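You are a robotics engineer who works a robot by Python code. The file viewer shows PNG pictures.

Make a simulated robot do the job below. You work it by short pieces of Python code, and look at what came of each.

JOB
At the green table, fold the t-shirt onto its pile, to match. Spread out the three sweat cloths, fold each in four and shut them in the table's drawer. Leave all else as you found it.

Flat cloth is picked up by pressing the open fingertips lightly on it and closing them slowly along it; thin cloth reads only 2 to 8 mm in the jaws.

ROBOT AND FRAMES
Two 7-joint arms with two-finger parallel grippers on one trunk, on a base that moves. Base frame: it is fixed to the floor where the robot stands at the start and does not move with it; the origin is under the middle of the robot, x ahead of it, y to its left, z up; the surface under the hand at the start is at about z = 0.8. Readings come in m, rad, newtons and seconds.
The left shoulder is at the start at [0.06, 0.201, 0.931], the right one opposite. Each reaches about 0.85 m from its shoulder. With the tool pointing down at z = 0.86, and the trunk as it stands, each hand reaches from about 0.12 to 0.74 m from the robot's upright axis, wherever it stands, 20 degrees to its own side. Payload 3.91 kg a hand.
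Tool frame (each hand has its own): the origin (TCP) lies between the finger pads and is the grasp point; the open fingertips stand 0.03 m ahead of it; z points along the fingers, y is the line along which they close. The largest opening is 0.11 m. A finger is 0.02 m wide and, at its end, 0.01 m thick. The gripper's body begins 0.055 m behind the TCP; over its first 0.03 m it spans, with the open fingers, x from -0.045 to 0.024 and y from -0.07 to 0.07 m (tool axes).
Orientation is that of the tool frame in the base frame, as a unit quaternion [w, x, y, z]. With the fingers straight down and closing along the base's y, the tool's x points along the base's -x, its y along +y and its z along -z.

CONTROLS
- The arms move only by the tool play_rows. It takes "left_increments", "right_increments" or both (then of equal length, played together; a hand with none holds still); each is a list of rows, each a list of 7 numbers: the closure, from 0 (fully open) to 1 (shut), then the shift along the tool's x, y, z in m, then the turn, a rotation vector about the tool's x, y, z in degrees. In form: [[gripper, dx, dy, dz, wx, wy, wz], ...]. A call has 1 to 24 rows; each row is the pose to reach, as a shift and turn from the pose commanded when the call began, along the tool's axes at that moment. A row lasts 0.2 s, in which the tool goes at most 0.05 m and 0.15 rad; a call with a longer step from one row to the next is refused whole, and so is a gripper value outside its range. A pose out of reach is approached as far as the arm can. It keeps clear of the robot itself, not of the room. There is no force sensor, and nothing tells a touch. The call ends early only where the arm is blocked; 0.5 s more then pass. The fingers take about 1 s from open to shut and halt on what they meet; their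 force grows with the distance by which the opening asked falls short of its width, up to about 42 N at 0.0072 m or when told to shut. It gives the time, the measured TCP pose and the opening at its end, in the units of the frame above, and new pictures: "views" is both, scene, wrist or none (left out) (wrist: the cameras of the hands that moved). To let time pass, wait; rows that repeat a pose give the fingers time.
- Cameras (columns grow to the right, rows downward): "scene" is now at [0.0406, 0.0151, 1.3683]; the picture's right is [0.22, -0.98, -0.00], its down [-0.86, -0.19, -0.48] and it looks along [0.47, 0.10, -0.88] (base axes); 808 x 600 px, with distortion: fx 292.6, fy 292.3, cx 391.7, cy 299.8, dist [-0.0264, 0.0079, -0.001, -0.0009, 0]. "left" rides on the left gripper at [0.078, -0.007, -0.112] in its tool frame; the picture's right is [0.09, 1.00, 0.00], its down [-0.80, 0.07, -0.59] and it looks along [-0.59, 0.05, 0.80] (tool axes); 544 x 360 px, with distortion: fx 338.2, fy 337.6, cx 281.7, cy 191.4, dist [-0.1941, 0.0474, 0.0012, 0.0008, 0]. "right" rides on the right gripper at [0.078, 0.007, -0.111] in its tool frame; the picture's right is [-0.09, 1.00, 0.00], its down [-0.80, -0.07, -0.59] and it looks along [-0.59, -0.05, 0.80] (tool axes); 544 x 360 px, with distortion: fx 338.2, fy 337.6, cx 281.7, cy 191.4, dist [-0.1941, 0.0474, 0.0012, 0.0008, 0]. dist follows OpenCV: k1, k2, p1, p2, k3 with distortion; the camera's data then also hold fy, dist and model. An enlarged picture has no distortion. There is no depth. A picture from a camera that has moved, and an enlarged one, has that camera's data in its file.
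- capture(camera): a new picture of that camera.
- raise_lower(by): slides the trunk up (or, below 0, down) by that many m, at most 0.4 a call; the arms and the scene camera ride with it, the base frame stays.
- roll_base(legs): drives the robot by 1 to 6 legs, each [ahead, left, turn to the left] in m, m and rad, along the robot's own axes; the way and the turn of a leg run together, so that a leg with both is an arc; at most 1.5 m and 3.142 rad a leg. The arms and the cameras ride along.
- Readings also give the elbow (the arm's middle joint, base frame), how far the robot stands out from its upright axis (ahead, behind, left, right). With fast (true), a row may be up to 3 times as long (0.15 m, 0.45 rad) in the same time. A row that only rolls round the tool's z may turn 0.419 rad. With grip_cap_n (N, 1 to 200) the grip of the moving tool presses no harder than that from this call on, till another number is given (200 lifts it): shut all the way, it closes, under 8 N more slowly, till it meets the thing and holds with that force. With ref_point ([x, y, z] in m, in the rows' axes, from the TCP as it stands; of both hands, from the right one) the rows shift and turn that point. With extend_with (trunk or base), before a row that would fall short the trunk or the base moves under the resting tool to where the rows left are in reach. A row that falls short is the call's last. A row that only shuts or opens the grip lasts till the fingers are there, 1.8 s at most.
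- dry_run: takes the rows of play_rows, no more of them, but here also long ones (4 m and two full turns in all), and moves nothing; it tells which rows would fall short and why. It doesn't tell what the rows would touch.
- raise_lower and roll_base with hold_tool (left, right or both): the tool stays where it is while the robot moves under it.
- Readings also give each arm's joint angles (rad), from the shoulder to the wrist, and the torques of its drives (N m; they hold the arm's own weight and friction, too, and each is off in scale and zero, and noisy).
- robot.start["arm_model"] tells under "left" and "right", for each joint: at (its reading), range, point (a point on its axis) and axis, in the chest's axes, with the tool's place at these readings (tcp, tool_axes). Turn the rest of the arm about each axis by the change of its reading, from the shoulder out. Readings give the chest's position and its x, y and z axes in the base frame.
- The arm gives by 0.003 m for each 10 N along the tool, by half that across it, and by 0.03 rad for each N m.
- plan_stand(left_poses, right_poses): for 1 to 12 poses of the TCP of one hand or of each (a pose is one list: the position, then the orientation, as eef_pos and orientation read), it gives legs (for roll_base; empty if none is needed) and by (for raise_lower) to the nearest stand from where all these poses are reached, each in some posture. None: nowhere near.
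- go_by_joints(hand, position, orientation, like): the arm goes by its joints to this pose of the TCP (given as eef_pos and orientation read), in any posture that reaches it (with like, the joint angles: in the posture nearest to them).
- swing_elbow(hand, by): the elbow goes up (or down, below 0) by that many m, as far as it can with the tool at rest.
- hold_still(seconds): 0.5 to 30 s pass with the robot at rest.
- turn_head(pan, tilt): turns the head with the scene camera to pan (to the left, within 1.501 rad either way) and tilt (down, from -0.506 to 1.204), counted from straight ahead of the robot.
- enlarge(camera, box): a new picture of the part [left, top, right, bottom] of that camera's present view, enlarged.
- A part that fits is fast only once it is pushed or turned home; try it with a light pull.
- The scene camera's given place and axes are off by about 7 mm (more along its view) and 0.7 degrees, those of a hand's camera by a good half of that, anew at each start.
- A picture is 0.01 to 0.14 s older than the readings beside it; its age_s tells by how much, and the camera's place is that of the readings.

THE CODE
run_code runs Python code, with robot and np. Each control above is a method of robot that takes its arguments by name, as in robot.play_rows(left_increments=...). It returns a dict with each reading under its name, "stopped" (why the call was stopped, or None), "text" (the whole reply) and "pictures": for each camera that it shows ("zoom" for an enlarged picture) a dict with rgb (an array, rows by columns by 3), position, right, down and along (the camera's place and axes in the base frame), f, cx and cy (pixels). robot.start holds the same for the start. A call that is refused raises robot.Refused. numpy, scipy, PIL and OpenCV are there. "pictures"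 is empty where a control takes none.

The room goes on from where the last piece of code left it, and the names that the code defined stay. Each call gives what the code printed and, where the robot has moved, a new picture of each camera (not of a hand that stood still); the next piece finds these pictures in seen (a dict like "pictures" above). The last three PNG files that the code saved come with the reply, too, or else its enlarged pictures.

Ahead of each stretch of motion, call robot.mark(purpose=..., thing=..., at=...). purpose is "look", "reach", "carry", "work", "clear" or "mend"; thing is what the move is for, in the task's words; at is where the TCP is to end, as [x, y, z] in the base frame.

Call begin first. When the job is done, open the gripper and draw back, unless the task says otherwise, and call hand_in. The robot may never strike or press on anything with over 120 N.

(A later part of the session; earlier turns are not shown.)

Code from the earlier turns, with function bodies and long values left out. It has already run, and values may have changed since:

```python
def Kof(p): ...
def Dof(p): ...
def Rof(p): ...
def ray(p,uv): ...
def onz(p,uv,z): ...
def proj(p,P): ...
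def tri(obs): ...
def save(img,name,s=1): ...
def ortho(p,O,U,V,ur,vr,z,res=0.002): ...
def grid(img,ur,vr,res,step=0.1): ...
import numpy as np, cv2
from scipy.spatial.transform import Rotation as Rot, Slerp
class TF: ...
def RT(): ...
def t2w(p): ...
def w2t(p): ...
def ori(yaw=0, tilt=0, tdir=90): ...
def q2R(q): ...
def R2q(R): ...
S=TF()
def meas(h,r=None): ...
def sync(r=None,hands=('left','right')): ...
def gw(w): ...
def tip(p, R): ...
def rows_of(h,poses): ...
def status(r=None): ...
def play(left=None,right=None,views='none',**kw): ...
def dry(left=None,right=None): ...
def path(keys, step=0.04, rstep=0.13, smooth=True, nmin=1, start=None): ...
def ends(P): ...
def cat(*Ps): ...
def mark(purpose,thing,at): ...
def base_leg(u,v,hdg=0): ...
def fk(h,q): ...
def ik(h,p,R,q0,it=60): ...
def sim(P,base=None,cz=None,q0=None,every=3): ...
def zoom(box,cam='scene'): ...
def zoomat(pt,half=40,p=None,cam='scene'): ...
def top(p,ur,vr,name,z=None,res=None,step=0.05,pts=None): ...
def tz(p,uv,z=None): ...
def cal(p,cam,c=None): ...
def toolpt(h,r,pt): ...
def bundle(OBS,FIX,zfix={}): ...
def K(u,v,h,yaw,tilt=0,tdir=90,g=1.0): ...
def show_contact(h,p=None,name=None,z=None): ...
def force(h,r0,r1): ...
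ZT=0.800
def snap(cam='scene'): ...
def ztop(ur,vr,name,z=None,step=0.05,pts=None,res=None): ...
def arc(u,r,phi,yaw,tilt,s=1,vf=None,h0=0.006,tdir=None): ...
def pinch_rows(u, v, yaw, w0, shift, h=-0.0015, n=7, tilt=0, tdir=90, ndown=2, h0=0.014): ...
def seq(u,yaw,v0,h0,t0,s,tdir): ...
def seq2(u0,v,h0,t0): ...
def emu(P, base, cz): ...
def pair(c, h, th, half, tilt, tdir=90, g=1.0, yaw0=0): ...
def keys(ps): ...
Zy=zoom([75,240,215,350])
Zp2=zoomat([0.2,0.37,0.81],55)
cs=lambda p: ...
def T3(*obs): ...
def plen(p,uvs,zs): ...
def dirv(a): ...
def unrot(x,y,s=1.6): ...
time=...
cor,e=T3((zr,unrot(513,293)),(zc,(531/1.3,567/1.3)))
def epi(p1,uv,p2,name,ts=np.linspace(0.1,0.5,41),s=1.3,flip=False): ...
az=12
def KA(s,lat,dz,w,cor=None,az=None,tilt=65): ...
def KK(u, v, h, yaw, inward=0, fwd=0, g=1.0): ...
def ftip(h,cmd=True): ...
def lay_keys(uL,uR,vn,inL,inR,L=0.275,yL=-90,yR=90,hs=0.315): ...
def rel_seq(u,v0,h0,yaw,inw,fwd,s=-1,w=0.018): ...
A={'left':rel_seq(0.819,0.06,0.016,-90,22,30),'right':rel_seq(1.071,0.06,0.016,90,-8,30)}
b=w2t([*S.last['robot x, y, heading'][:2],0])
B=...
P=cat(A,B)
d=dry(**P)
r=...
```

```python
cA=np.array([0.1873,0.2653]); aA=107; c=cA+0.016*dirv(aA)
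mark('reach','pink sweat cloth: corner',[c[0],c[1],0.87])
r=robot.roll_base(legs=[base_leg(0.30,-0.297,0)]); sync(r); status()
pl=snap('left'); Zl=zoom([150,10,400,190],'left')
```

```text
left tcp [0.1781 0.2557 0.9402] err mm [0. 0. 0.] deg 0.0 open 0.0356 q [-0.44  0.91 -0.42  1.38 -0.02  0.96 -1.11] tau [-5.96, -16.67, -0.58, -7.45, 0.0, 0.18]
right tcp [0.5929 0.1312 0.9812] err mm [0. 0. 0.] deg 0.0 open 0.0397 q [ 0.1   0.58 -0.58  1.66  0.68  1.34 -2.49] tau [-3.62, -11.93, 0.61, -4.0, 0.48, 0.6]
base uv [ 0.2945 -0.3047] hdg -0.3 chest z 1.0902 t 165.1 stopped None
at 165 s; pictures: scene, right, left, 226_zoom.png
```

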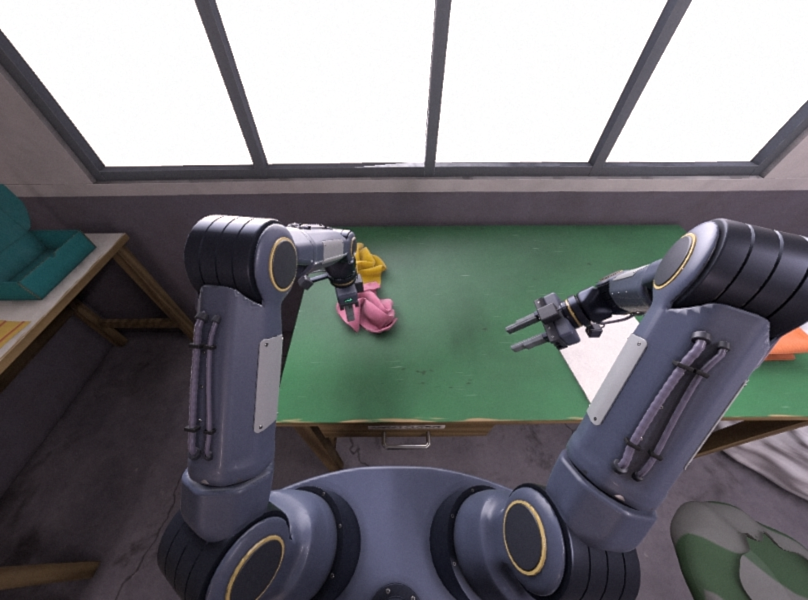

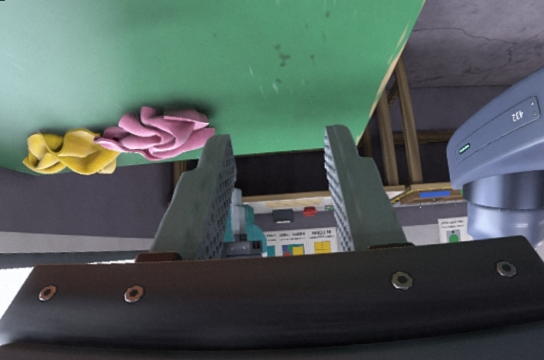

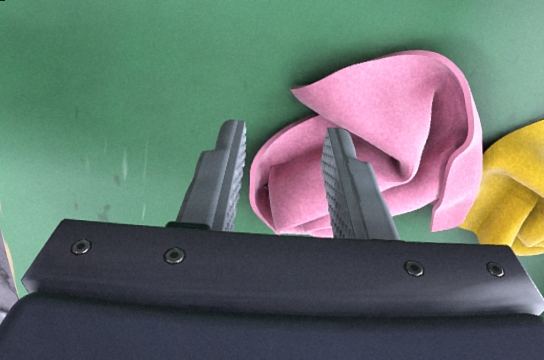

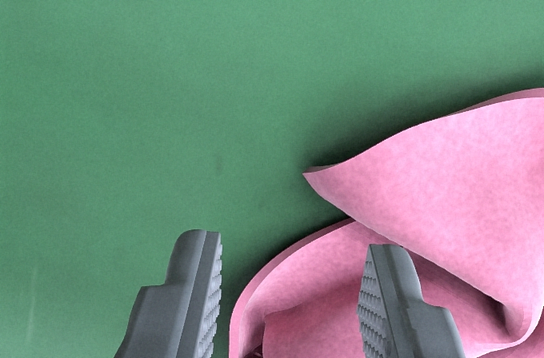

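```python
X,e=T3((cal(Zl,'left'),(303,174)),(cs(Zp2),(382,499)),(cs(Zy),(166,574))); print(X,e)
cA=X[:2]; aA=105; w0=0.034; c=cA+0.0155*dirv(aA); r0=S.last
mark('reach','pink sweat cloth: corner',[c[0]-0.003,c[1]+0.012,0.83])
A=path({'left':[K(c[0],c[1]-0.002,0.04,aA-180,g=gw(w0))]},step=0.035)
rows=A['left']+pinch_rows(c[0],c[1],aA-180,w0,0.012*dirv(aA),h=-0.0012,h0=0.04,ndown=3,tilt=2,tdir=aA)
r=play(left=rows); status(); print(force('left',r0,r))
Zl=zoom([170,30,400,200],'left')
```

```text
[0.1873 0.2654 0.8019] [0.9 1.9 0.9]
left tcp [0.1813 0.2916 0.8355] err mm [0.8 0.6 6.7] deg 0.9 open 0.0038 q [-0.32  1.16 -0.37  1.24 -0.02  0.78 -1.13] tau [-3.27, -12.11, -0.68, -4.61, -0.08, -0.35]
right tcp [0.5927 0.1306 0.9814] err mm [-0.2 -0.6  0.2] deg 0.0 open 0.0397 q [ 0.1   0.59 -0.58  1.65  0.68  1.34 -2.49] tau [-4.11, -11.78, 0.41, -4.2, 0.47, 0.55]
base uv [ 0.2946 -0.3049] hdg -0.3 chest z 1.0903 t 168.3 stopped None
[-2.2812 -0.4918 11.6217]
at 168 s; pictures: scene, left, 229_zoom.png
```

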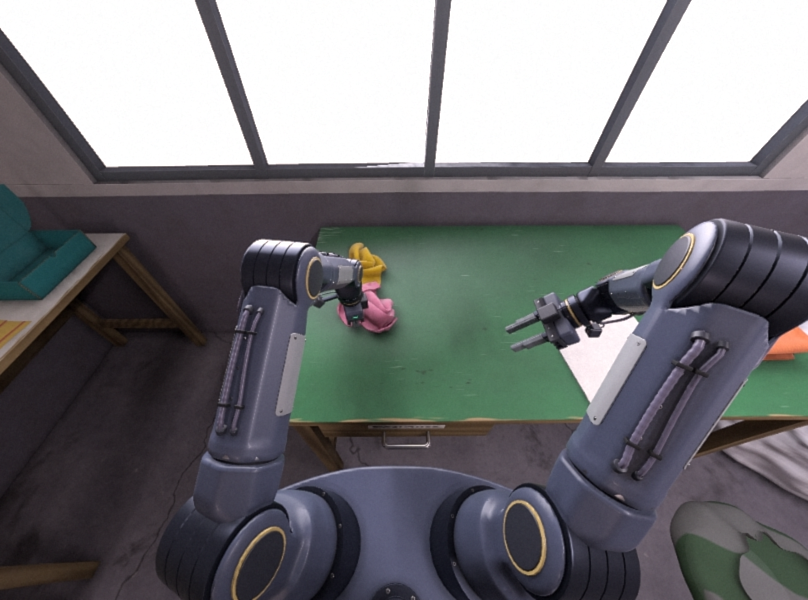

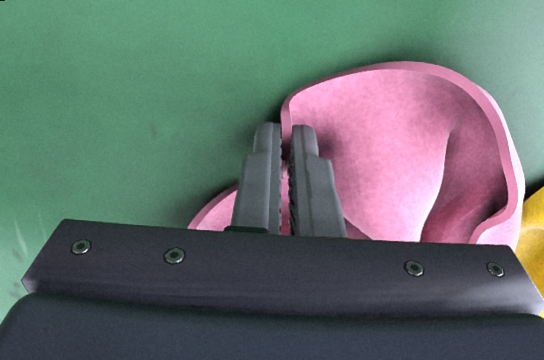

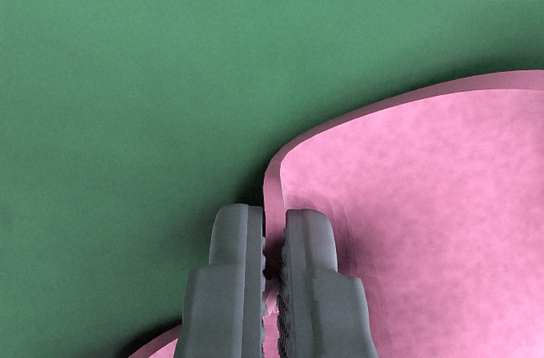

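```python
mark('work','pink sweat cloth: lift by its corner',[0.26,0.15,1.26])
P=path({'left':[K(0.185,0.288,0.06,-76),K(0.21,0.235,0.26,-82,8,90),K(0.26,0.15,0.43,-90,10,90)],
        'right':[K(0.565,0.115,0.16,90,47,180,gw(0.04)),K(0.51,0.125,0.165,90,57,180,gw(0.04)),K(0.45,0.135,0.17,90,65,180,gw(0.04))]},step=0.038,rstep=0.14)
d=dry(**P)
if 'every row is in reach' in d['text']:
    r=play(**P); status(); time.sleep(2.0)
    Zr=zoom([170,10,430,265],'right'); save(Zr['rgb'][::-1,::-1],'r.png',1.6)
    Zl=zoom([140,0,400,190],'left'); save(Zl['rgb'],'l.png',1.6)
    Zc=zoom([310,230,430,380]); save(Zc['rgb'],'c.png',1.3)
```

```text
every row is in reach
left tcp [0.259  0.1447 1.2602] err mm [-1.  -0.1  0.7] deg 0.3 open 0.0037 q [-0.93  0.43 -0.39  1.22 -0.23  1.56 -1.02] tau [-3.32, -9.23, 0.88, -9.36, 0.04, -0.06]
right tcp [0.4772 0.1348 0.9831] err mm [-0.  -0.2  0.4] deg 0.4 open 0.0397 q [ 0.11  0.68 -0.4   1.78  0.94  1.37 -2.57] tau [-4.26, -13.43, 1.72, -3.16, 0.58, 0.7]
base uv [ 0.2946 -0.3048] hdg -0.3 chest z 1.0904 t 171.4 stopped None
at 175 s; pictures: scene, right, left, r.png, l.png, c.png
```

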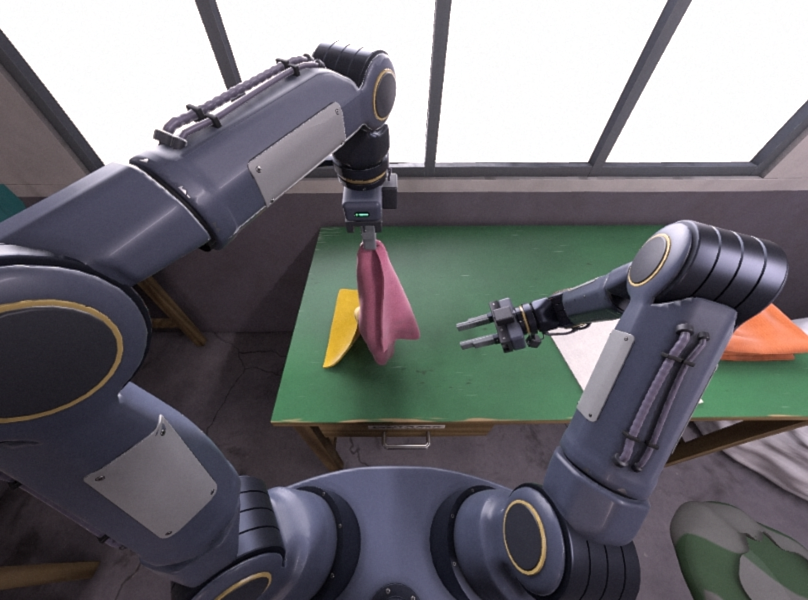

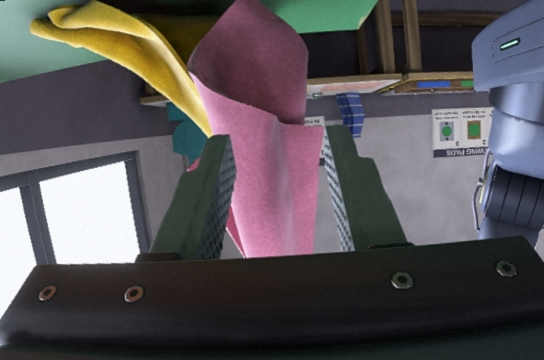

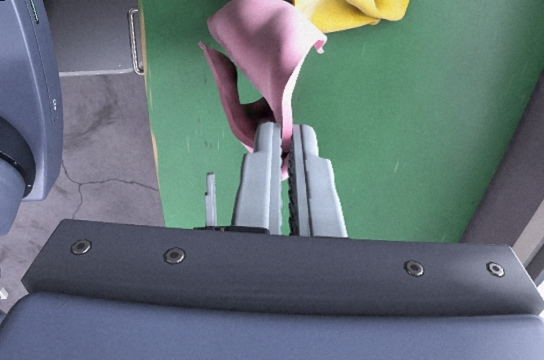

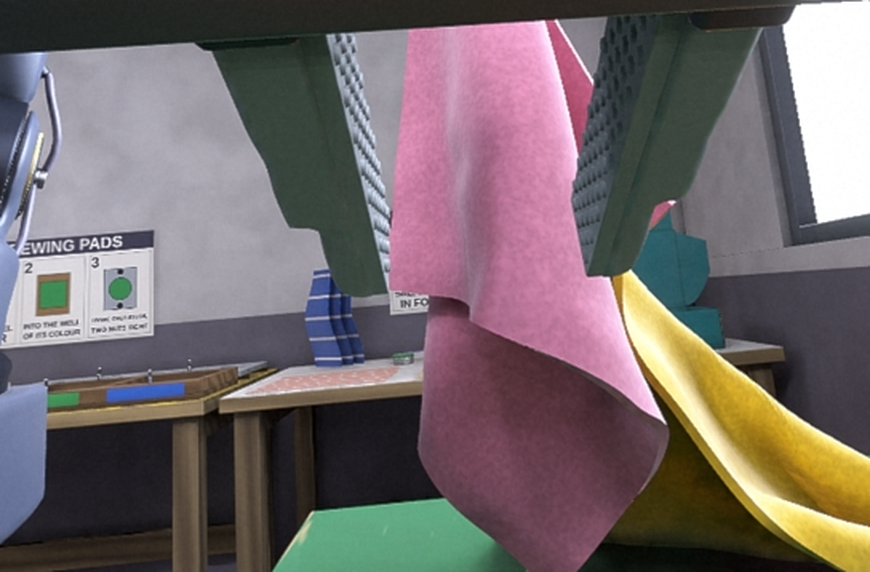

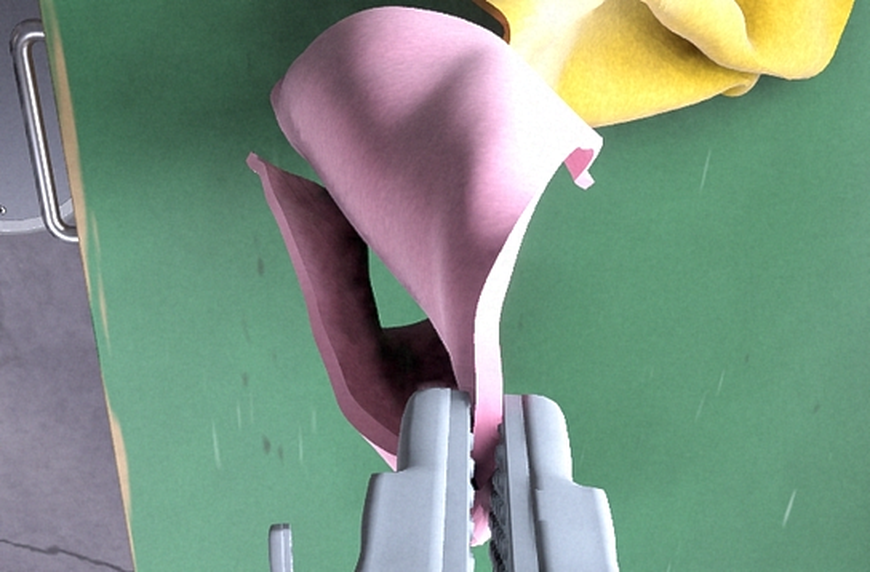

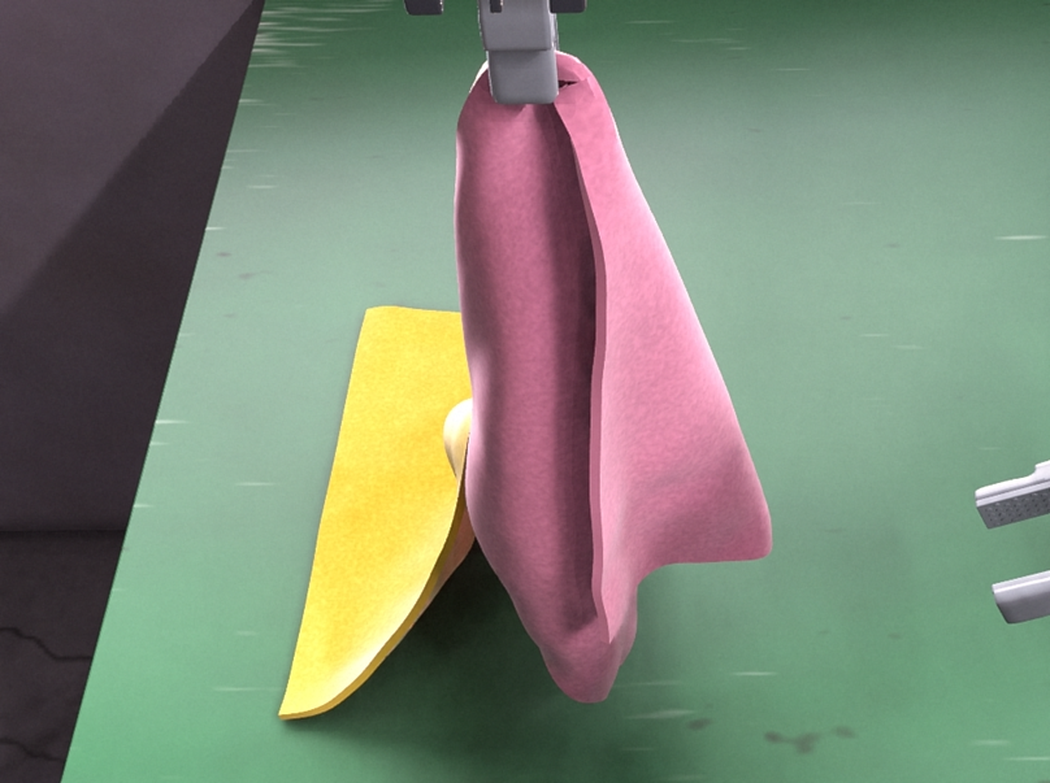

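```python
Za=zoom([170,60,290,200],'right'); save(Za['rgb'][::-1,::-1],'r.png',1.6)
Zb=zoom([250,0,360,70],'left'); save(Zb['rgb'],'l.png',1.6)
Zd=zoom([0,0,330,200],'right'); save(Zd['rgb'][::-1,::-1],'r2.png',1.6)
```

```text
at 177 s; pictures: r.png, l.png, r2.png
```

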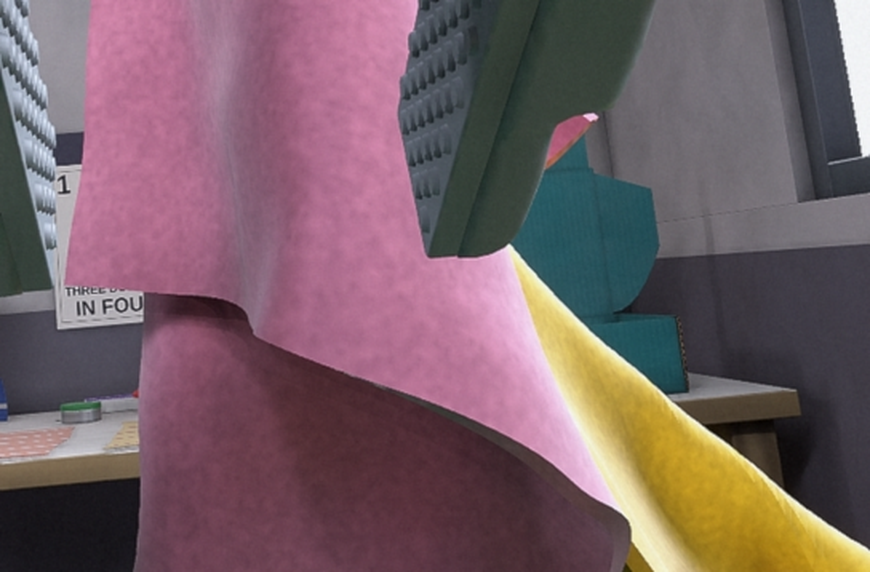

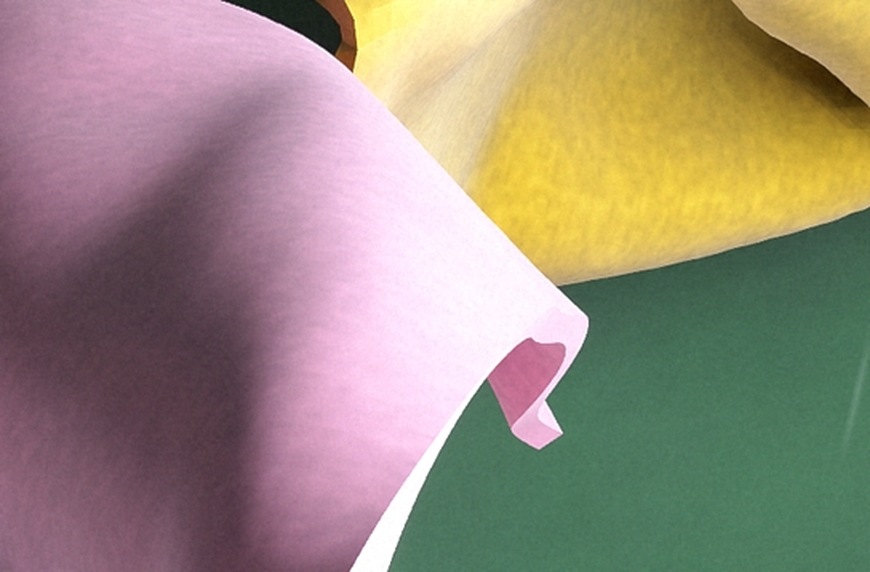

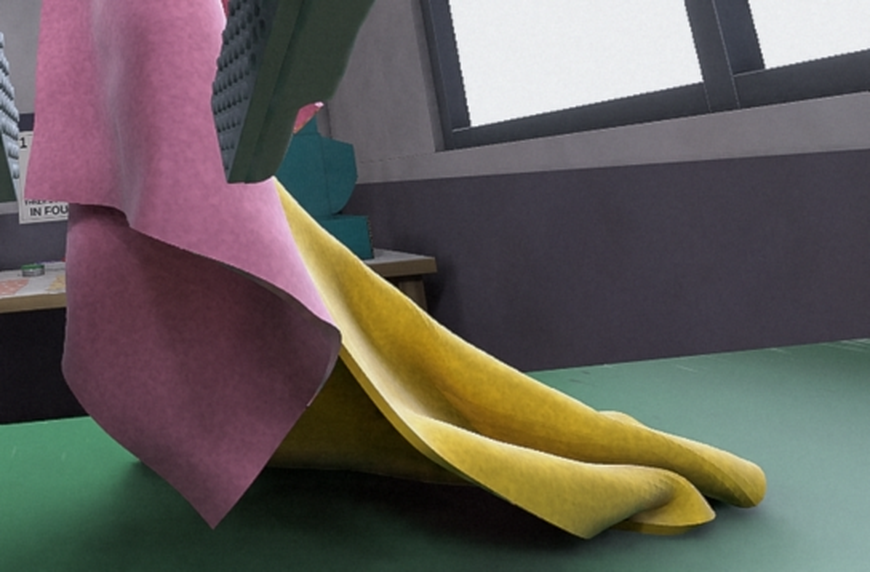

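```python
zd=cal(Zd,'right'); print(Zd['rgb'].shape)
H,W=Zd['rgb'].shape[:2]
for n,(x,y) in dict(corner=(585,538),c2=(715,522),far=(755,507),pinkbottom=(213,528)).items():
    print(n,tz(zd,(W-1-x/1.6,H-1-y/1.6),0.803))
pl=snap('left'); pr=snap('right')
top(pl,(0.05,0.5),(0.05,0.55),'tl.png',z=0.805); top(pr,(0.0,0.5),(0.05,0.6),'tr.png',z=0.805)
ps=snap(); print('yellow left',tz(ps,(324,367)),tz(ps,(340,290)))
za=cal(Za,'right'); H2,W2=Za['rgb'].shape[:2]
print('pink B',T3((za,(W2-1-595/1.6,H2-1-116/1.6)),(cal(Zb,'left'),(550/1.6,440/1.6))))
print('pink C',T3((za,(W2-1-66/1.6,H2-1-285/1.6)),(cs(Zc),(608/1.3,640/1.3)),(cal(Zl,'left'),(250/1.6,157/1.6))))
```

```text
(358, 544, 3)
corner [0.2643 0.3252 0.803 ]
c2 [0.2631 0.3834 0.803 ]
far [0.2542 0.4096 0.803 ]
pinkbottom [0.2171 0.1746 0.803 ]
yellow left [0.1037 0.1495 0.803 ] [0.1161 0.4424 0.803 ]
pink B (array([0.2724, 0.2366, 0.9944]), array([0.1, 0.2]))
pink C (array([0.2778, 0.1017, 0.9619]), array([5.6, 4.9, 5.9]))
at 177 s; pictures: tl.png, tr.png
```

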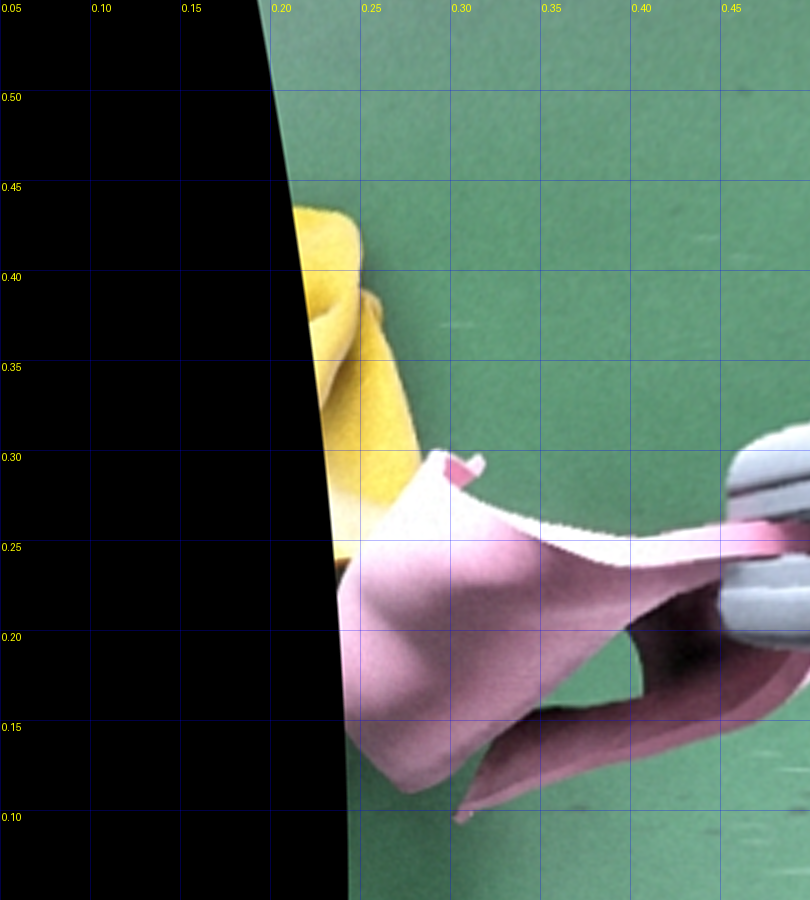

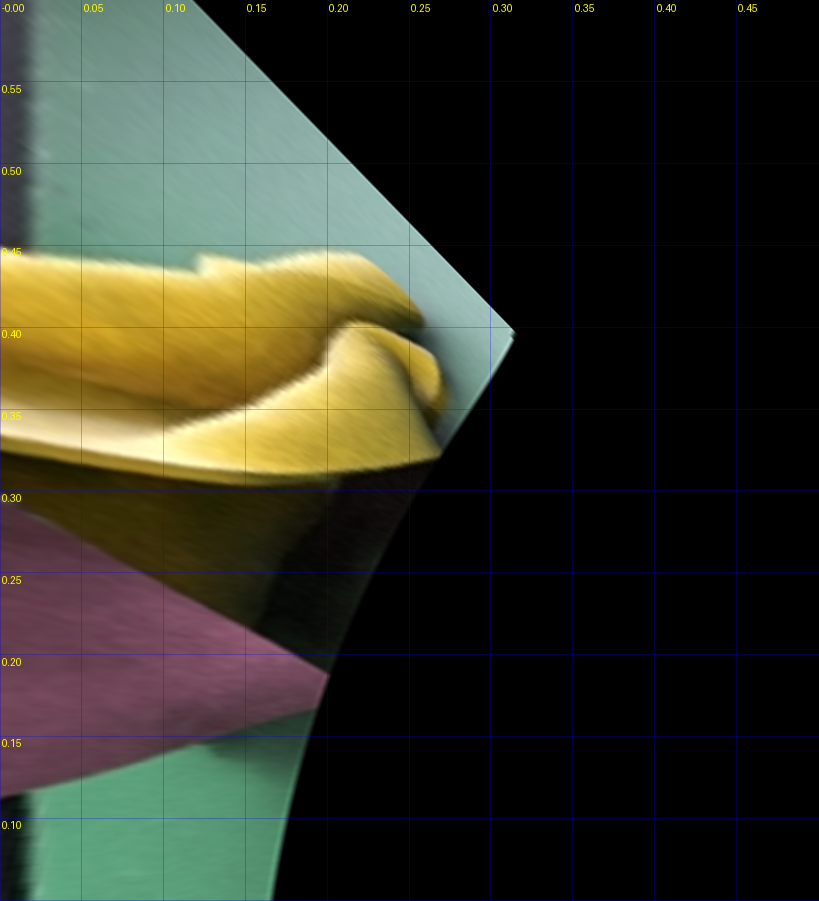

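```python
pin=np.array([0.236,0.338])
mark('mend','yellow sweat cloth: hold it down',[0.255,0.338,0.832])
P=path({'right':[K(0.43,0.24,0.14,90,55,180,0.8),K(0.33,0.335,0.09,90,44,180,1),K(pin[0]+0.008,pin[1],0.055,90,38,180,1)]},step=0.04)
d=dry(**P)
if 'every row is in reach' in d['text']:
    r=play(**P); status(); r0=r
    pr=show_contact('right',name='r.png',z=0.81)
```

```text
every row is in reach
left tcp [0.2578 0.1451 1.2595] err mm [-2.2  0.3 -0. ] deg 0.4 open 0.0038 q [-0.93  0.42 -0.39  1.22 -0.23  1.56 -1.02] tau [-3.66, -9.42, 0.83, -9.27, -0.03, -0.05]
right tcp [0.2617 0.338  0.8792] err mm [-0.8 -0.   0.6] deg 0.2 open 0.0 q [-0.33  1.34 -0.44  0.87  0.87  1.08 -1.82] tau [-6.66, -19.55, 0.65, -5.62, 0.5, 0.08]
base uv [ 0.2946 -0.3048] hdg -0.3 chest z 1.0905 t 180.3 stopped None
at 180 s; pictures: scene, right, r.png
```

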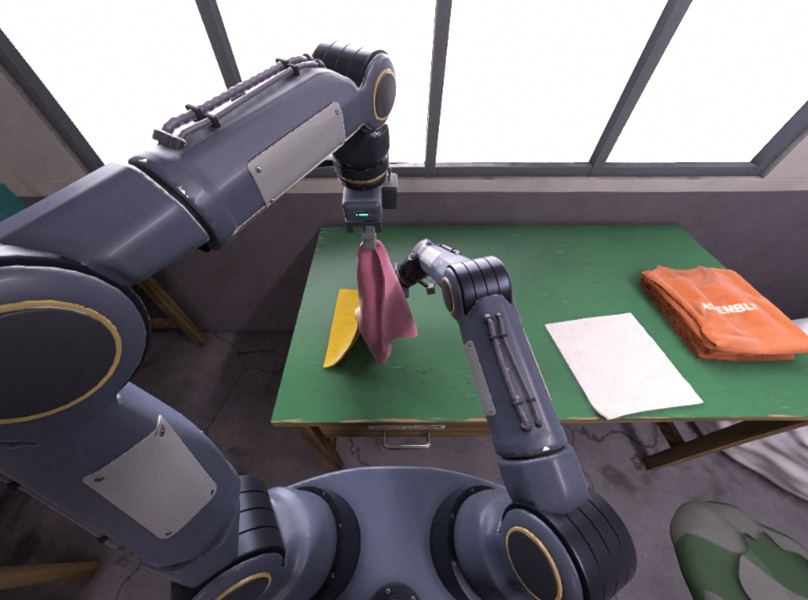

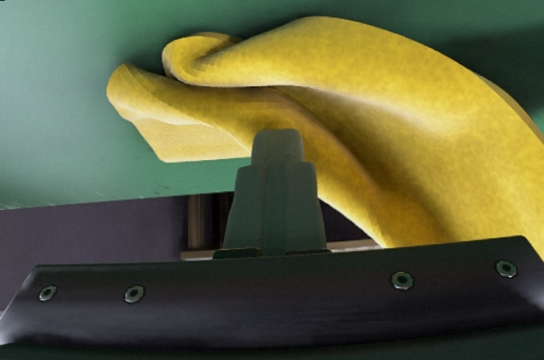

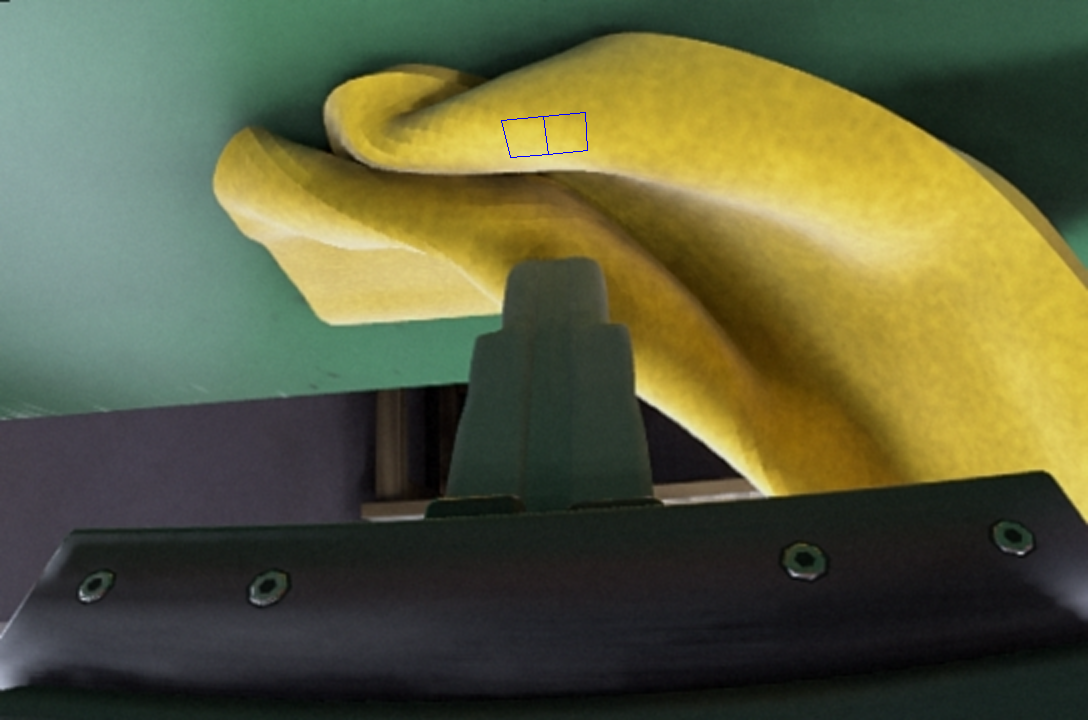

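```python
r=play(**path({'right':[K(pin[0],pin[1],0.007,90,38,180,1)]},step=0.018)); status(); print(force('right',r0,r)); r1=r
mark('mend','pink sweat cloth: draw it off the yellow one',[0.2,0.07,1.32])
P=path({'left':[K(0.21,0.085,0.495,-90,18,90)]},step=0.014)
d=dry(**P)
if 'every row is in reach' in d['text']:
    r=play(**P); status(); print(force('left',r1,r))
    Zc=zoom([240,170,480,400])
```

```text
left tcp [0.2581 0.1444 1.2597] err mm [-1.9 -0.4  0.2] deg 0.4 open 0.0038 q [-0.93  0.42 -0.39  1.22 -0.23  1.56 -1.02] tau [-3.25, -9.0, 0.74, -9.57, 0.02, -0.06]
right tcp [0.2544 0.3383 0.8343] err mm [-0.1  0.3  3.7] deg 0.2 open 0.0 q [-0.31  1.44 -0.45  0.81  0.92  1.04 -1.86] tau [-6.3, -15.96, 0.16, -4.19, 0.1, -0.22]
base uv [ 0.2946 -0.3048] hdg -0.3 chest z 1.0904 t 181.4 stopped None
[-0.6534 -1.5373  6.0229]
every row is in reach
left tcp [0.2074 0.0767 1.3186] err mm [-2.6  1.  -4.9] deg 0.4 open 0.0038 q [-1.09  0.13 -0.36  1.37 -0.42  1.63 -0.91] tau [-4.62, -7.38, 3.03, -12.31, -0.17, 0.27]
right tcp [0.2519 0.337  0.8373] err mm [-2.6 -1.   6.7] deg 0.9 open 0.0 q [-0.31  1.44 -0.45  0.81  0.92  1.05 -1.85] tau [-2.72, -13.38, -2.53, -3.61, -0.86, -1.69]
base uv [ 0.2946 -0.3048] hdg -0.3 chest z 1.0902 t 183.6 stopped None
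[ 1.8725  0.8131 -4.3309]
at 184 s; pictures: scene, right, left, 250_zoom.png
```

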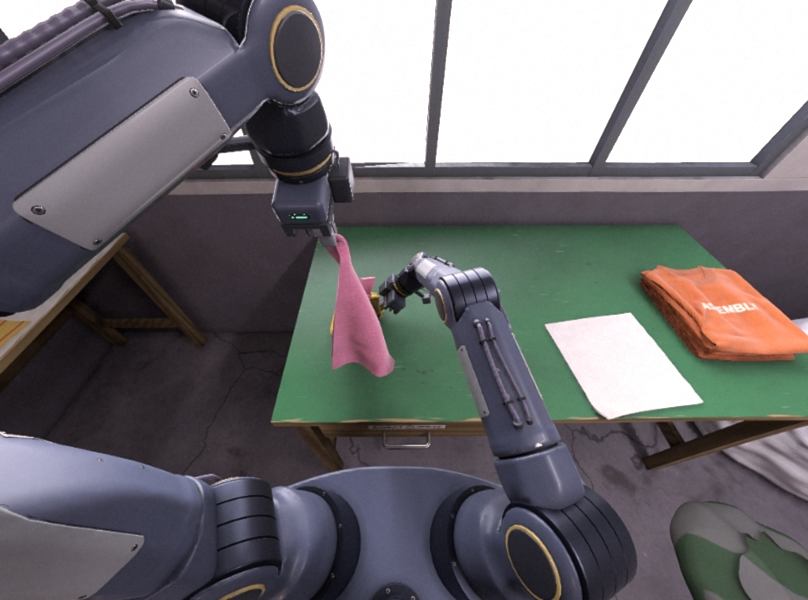

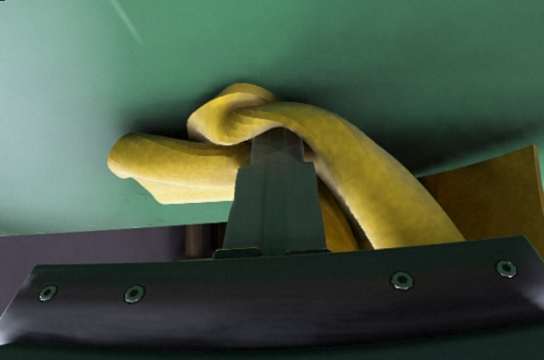

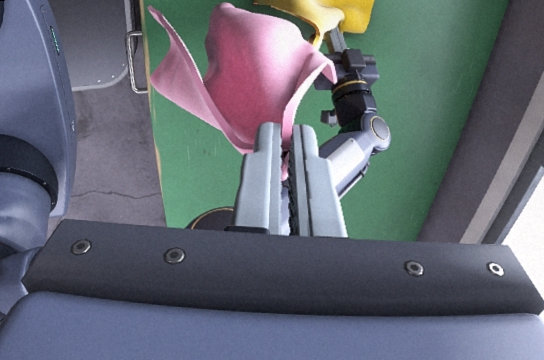

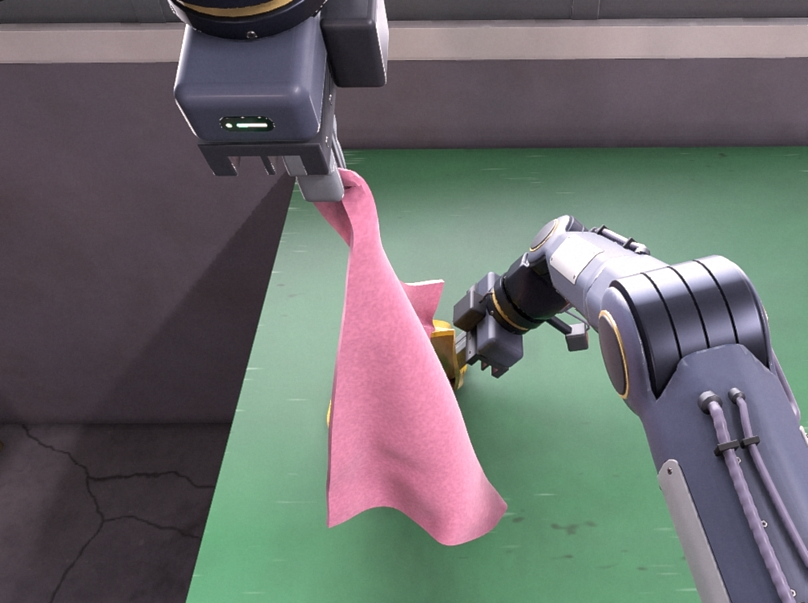

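```python
print(force('right',r0,r),force('right',r1,r))
Za=zoom([335,262,405,330]); save(Za['rgb'],'c.png',1.3)
Zb=zoom([250,0,380,100],'left'); save(Zb['rgb'],'l.png',1.6)
```

```text
[-5.3751  1.0115 13.1786] [-4.7805  2.5619  7.1859]
at 189 s; pictures: c.png, l.png
```

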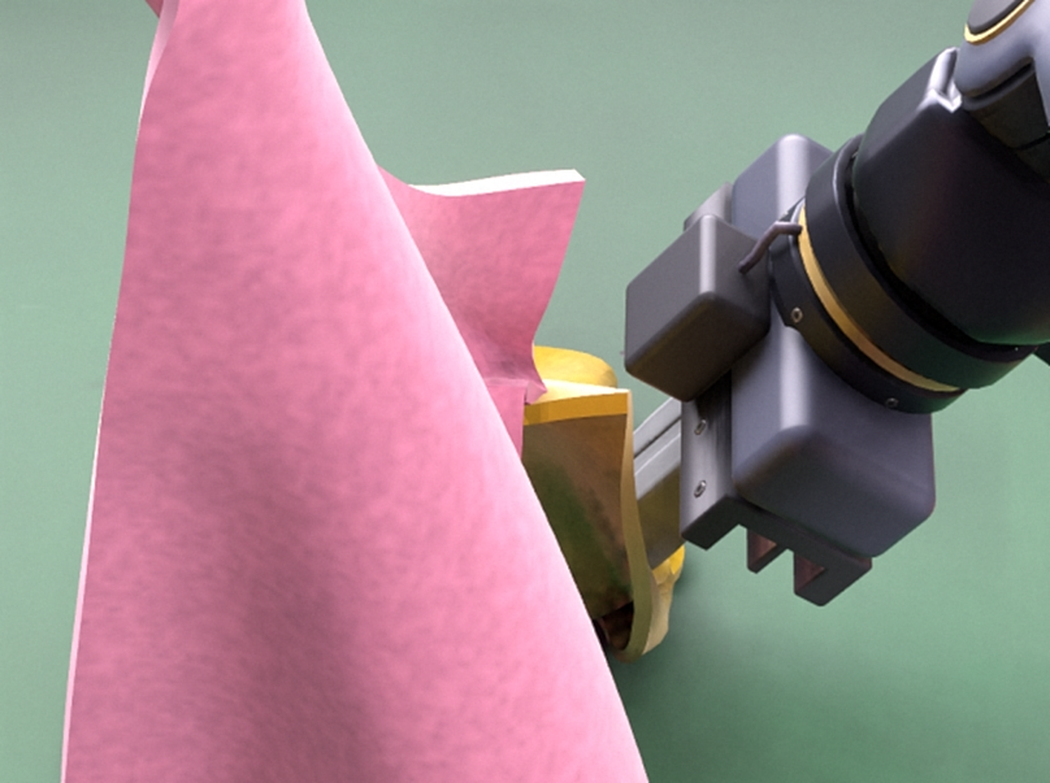

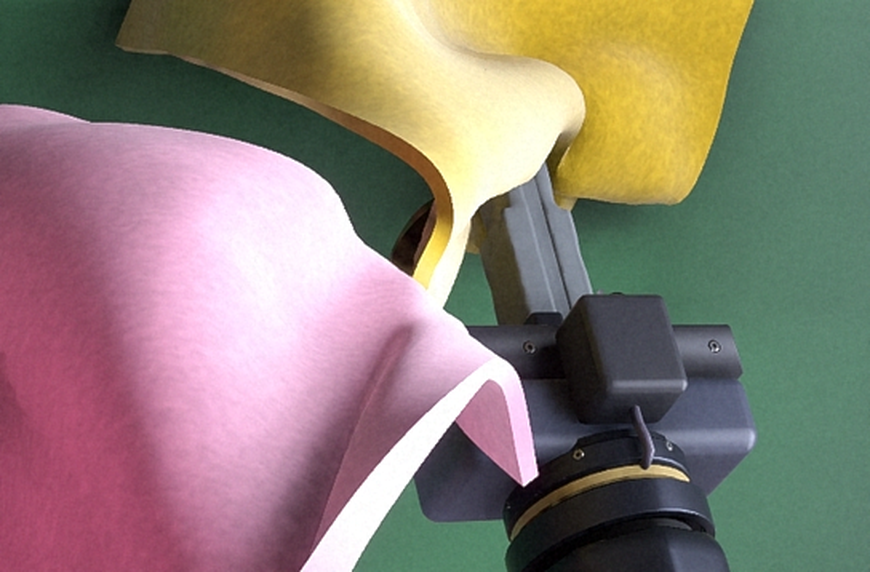

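```python
r=play(right=[K(pin[0],pin[1],0.003,90,38,180,1),K(pin[0],pin[1],-0.001,90,38,180,1)])
print('pin',force('right',r0,r))
def pull_step(u,v,h,t=18,n=3):
    r=play(**path({'left':[K(u,v,h,-90,t,90)]},step=0.01,nmin=n))
    el=(meas('left')[0]-S.cmd['left'][0])*1000; er=(meas('right')[0]-S.cmd['right'][0])*1000
    print(np.round(el,1),np.round(er,1),'FL',np.round(force('left',r1,r),1),'FR',np.round(force('right',r0,r),1),r['left_opening'])
    return np.linalg.norm(el)
e=pull_step(0.215,0.074,0.512)
Za=zoom([325,255,405,330]); save(Za['rgb'],'c.png',1.3)
Zb=zoom([250,0,380,100],'left'); save(Zb['rgb'],'l.png',1.6)
```

```text
pin [-7.9836 -0.1274 24.0853]
[-2.4  3.5 -8.8] [-2.8 -1.2 13.1] FL [  8.8  -0.1 -16.8] FR [-11.    0.3  26.8] 0.0038
at 192 s; pictures: scene, left, c.png, l.png
```

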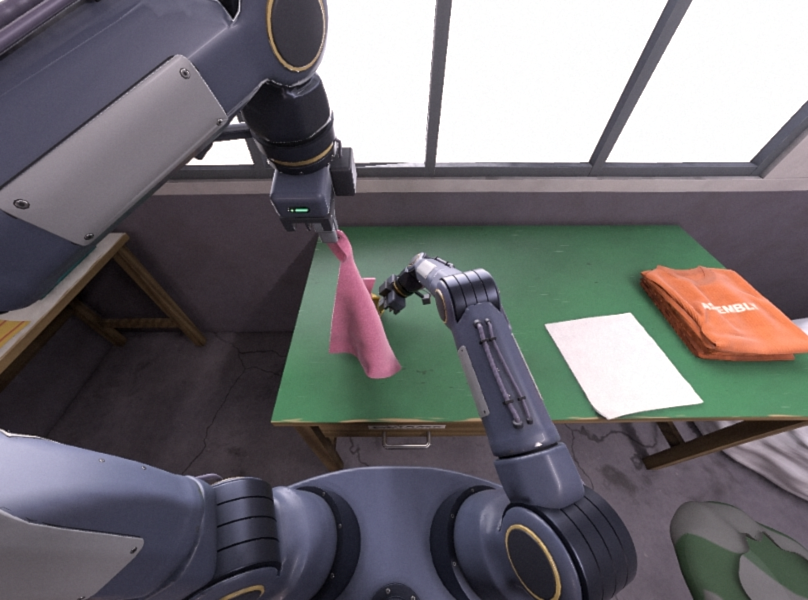

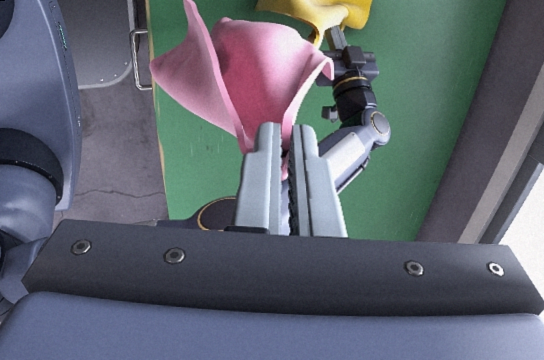

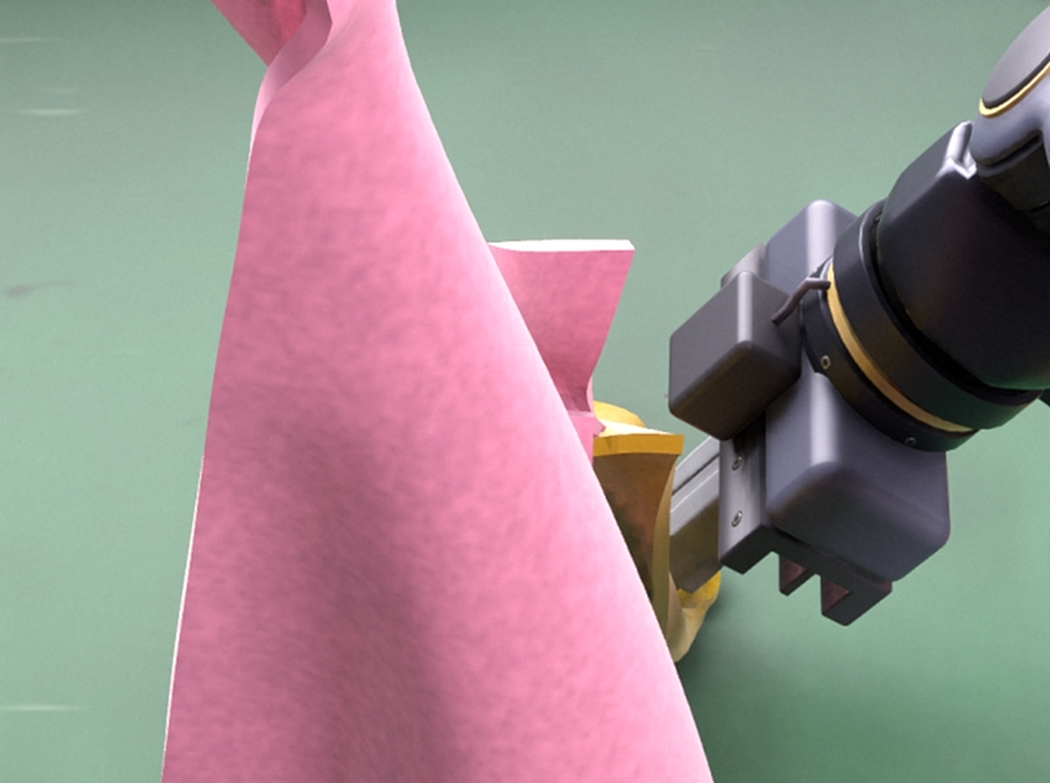

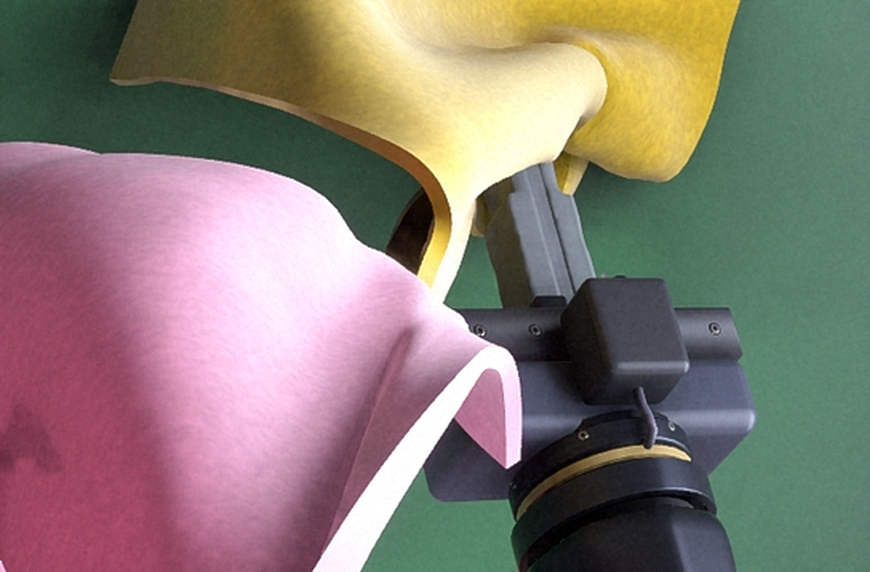

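```python
r=play(right=[K(pin[0],pin[1],-0.003,90,38,180,1),K(pin[0],pin[1],-0.006,90,38,180,1)])
print('pin',force('right',r0,r))
e=pull_step(0.218,0.068,0.523)
if e>6: e=pull_step(0.222,0.062,0.534)
Za=zoom([320,250,405,330]); save(Za['rgb'],'c.png',1.3)
Zb=zoom([250,0,380,100],'left'); save(Zb['rgb'],'l.png',1.6)
```

```text
pin [-13.3876  -1.5742  33.6709]
[ -3.3   5.2 -12. ] [-3.7 -1.7 17.6] FL [ 11.9   0.2 -23.5] FR [-15.3  -0.5  36.7] 0.0037
[-1.4 -0.3 -0.7] [ 0.4 -1.5 11. ] FL [-4.2  1.8  8.9] FR [-7.9 -4.3 21.2] 0.0037
at 199 s; pictures: scene, right, left, c.png, l.png
```

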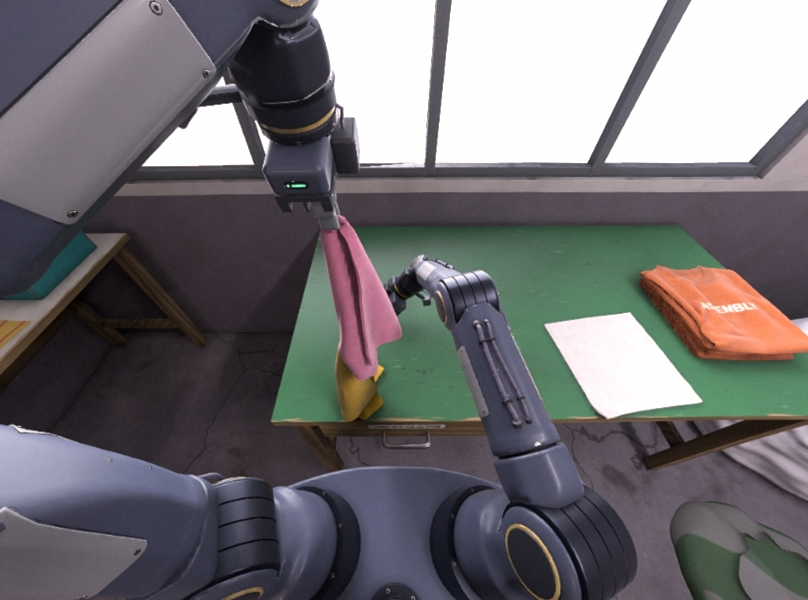

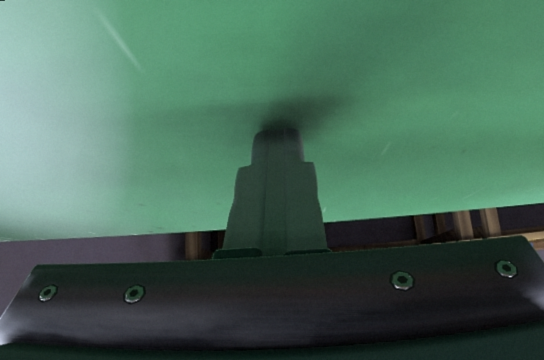

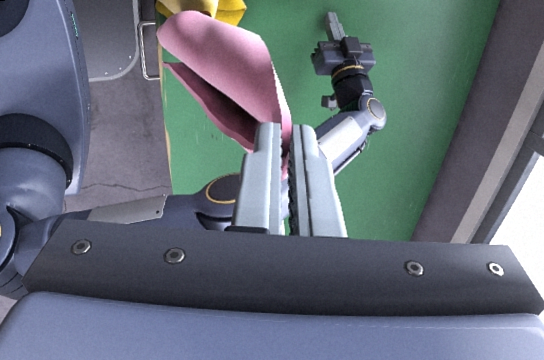

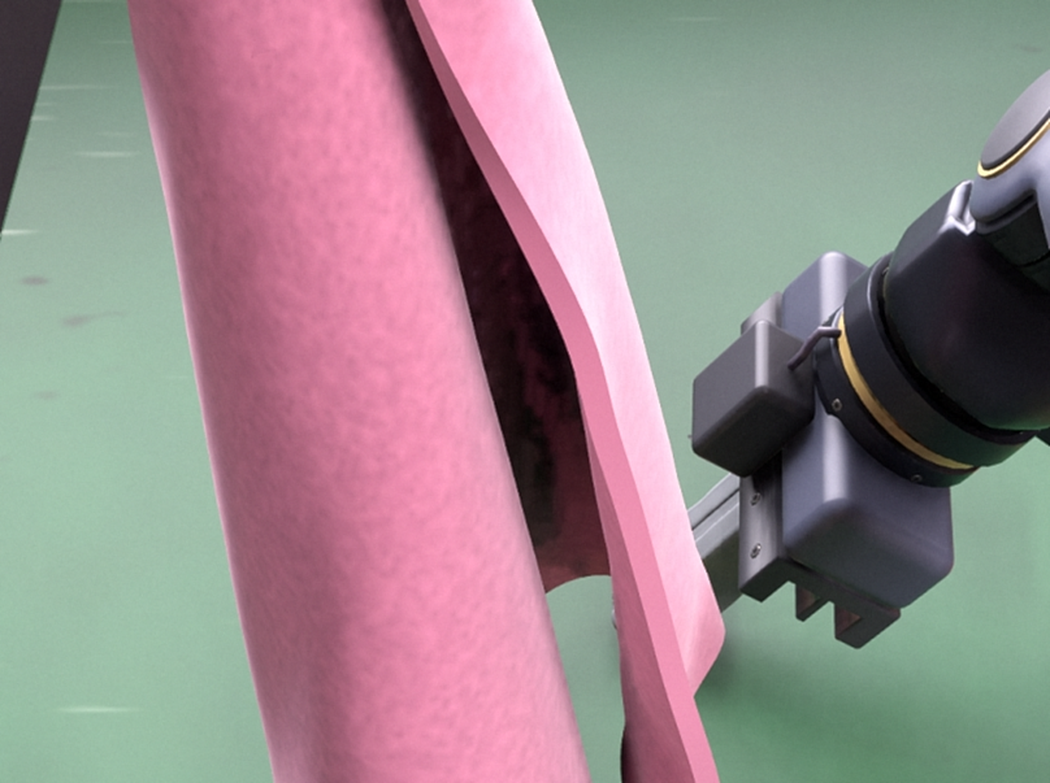

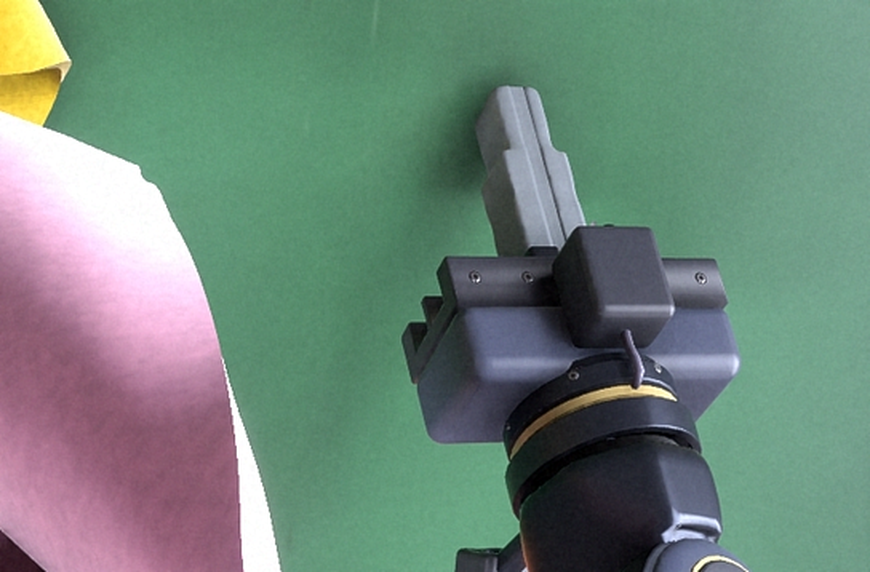

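```python
mark('mend','pink and yellow sweat cloths: snag',[0.45,0.2,0.99])
P=path({'left':[K(0.224,0.07,0.53,-90,18,90),K(0.235,0.10,0.51,-90,16,90),K(0.25,0.17,0.46,-90,14,90)],
        'right':[K(0.25,0.338,0.04,90,38,180,1),K(0.37,0.30,0.13,92,52,182,0.8),K(0.42,0.215,0.185,98,65,188,gw(0.04))]},step=0.035)
d=dry(**P)
if 'every row is in reach' in d['text']:
    r=play(**P); status(); time.sleep(2.0)
    Zr=zoom([140,10,430,265],'right'); save(Zr['rgb'][::-1,::-1],'r.png',1.6)
    Zl=zoom([140,0,400,190],'left'); save(Zl['rgb'],'l.png',1.6)
    Zc=zoom([290,210,450,410]); save(Zc['rgb'],'c.png',1.3)
```

```text
every row is in reach
left tcp [0.249  0.1647 1.2889] err mm [-1.   2.  -0.2] deg 0.1 open 0.0037 q [-0.92  0.44 -0.4   1.11 -0.26  1.59 -1.07] tau [-3.74, -9.43, 0.66, -9.17, -0.05, -0.05]
right tcp [0.4467 0.2185 0.9983] err mm [-0.2 -0.3  0.6] deg 0.3 open 0.04 q [ 0.04  0.86 -0.34  1.38  0.92  1.51 -2.36] tau [-5.51, -15.02, 1.39, -4.48, 0.71, 0.52]
base uv [ 0.2946 -0.3048] hdg -0.3 chest z 1.09 t 202.8 stopped None
at 206 s; pictures: scene, right, left, r.png, l.png, c.png
```

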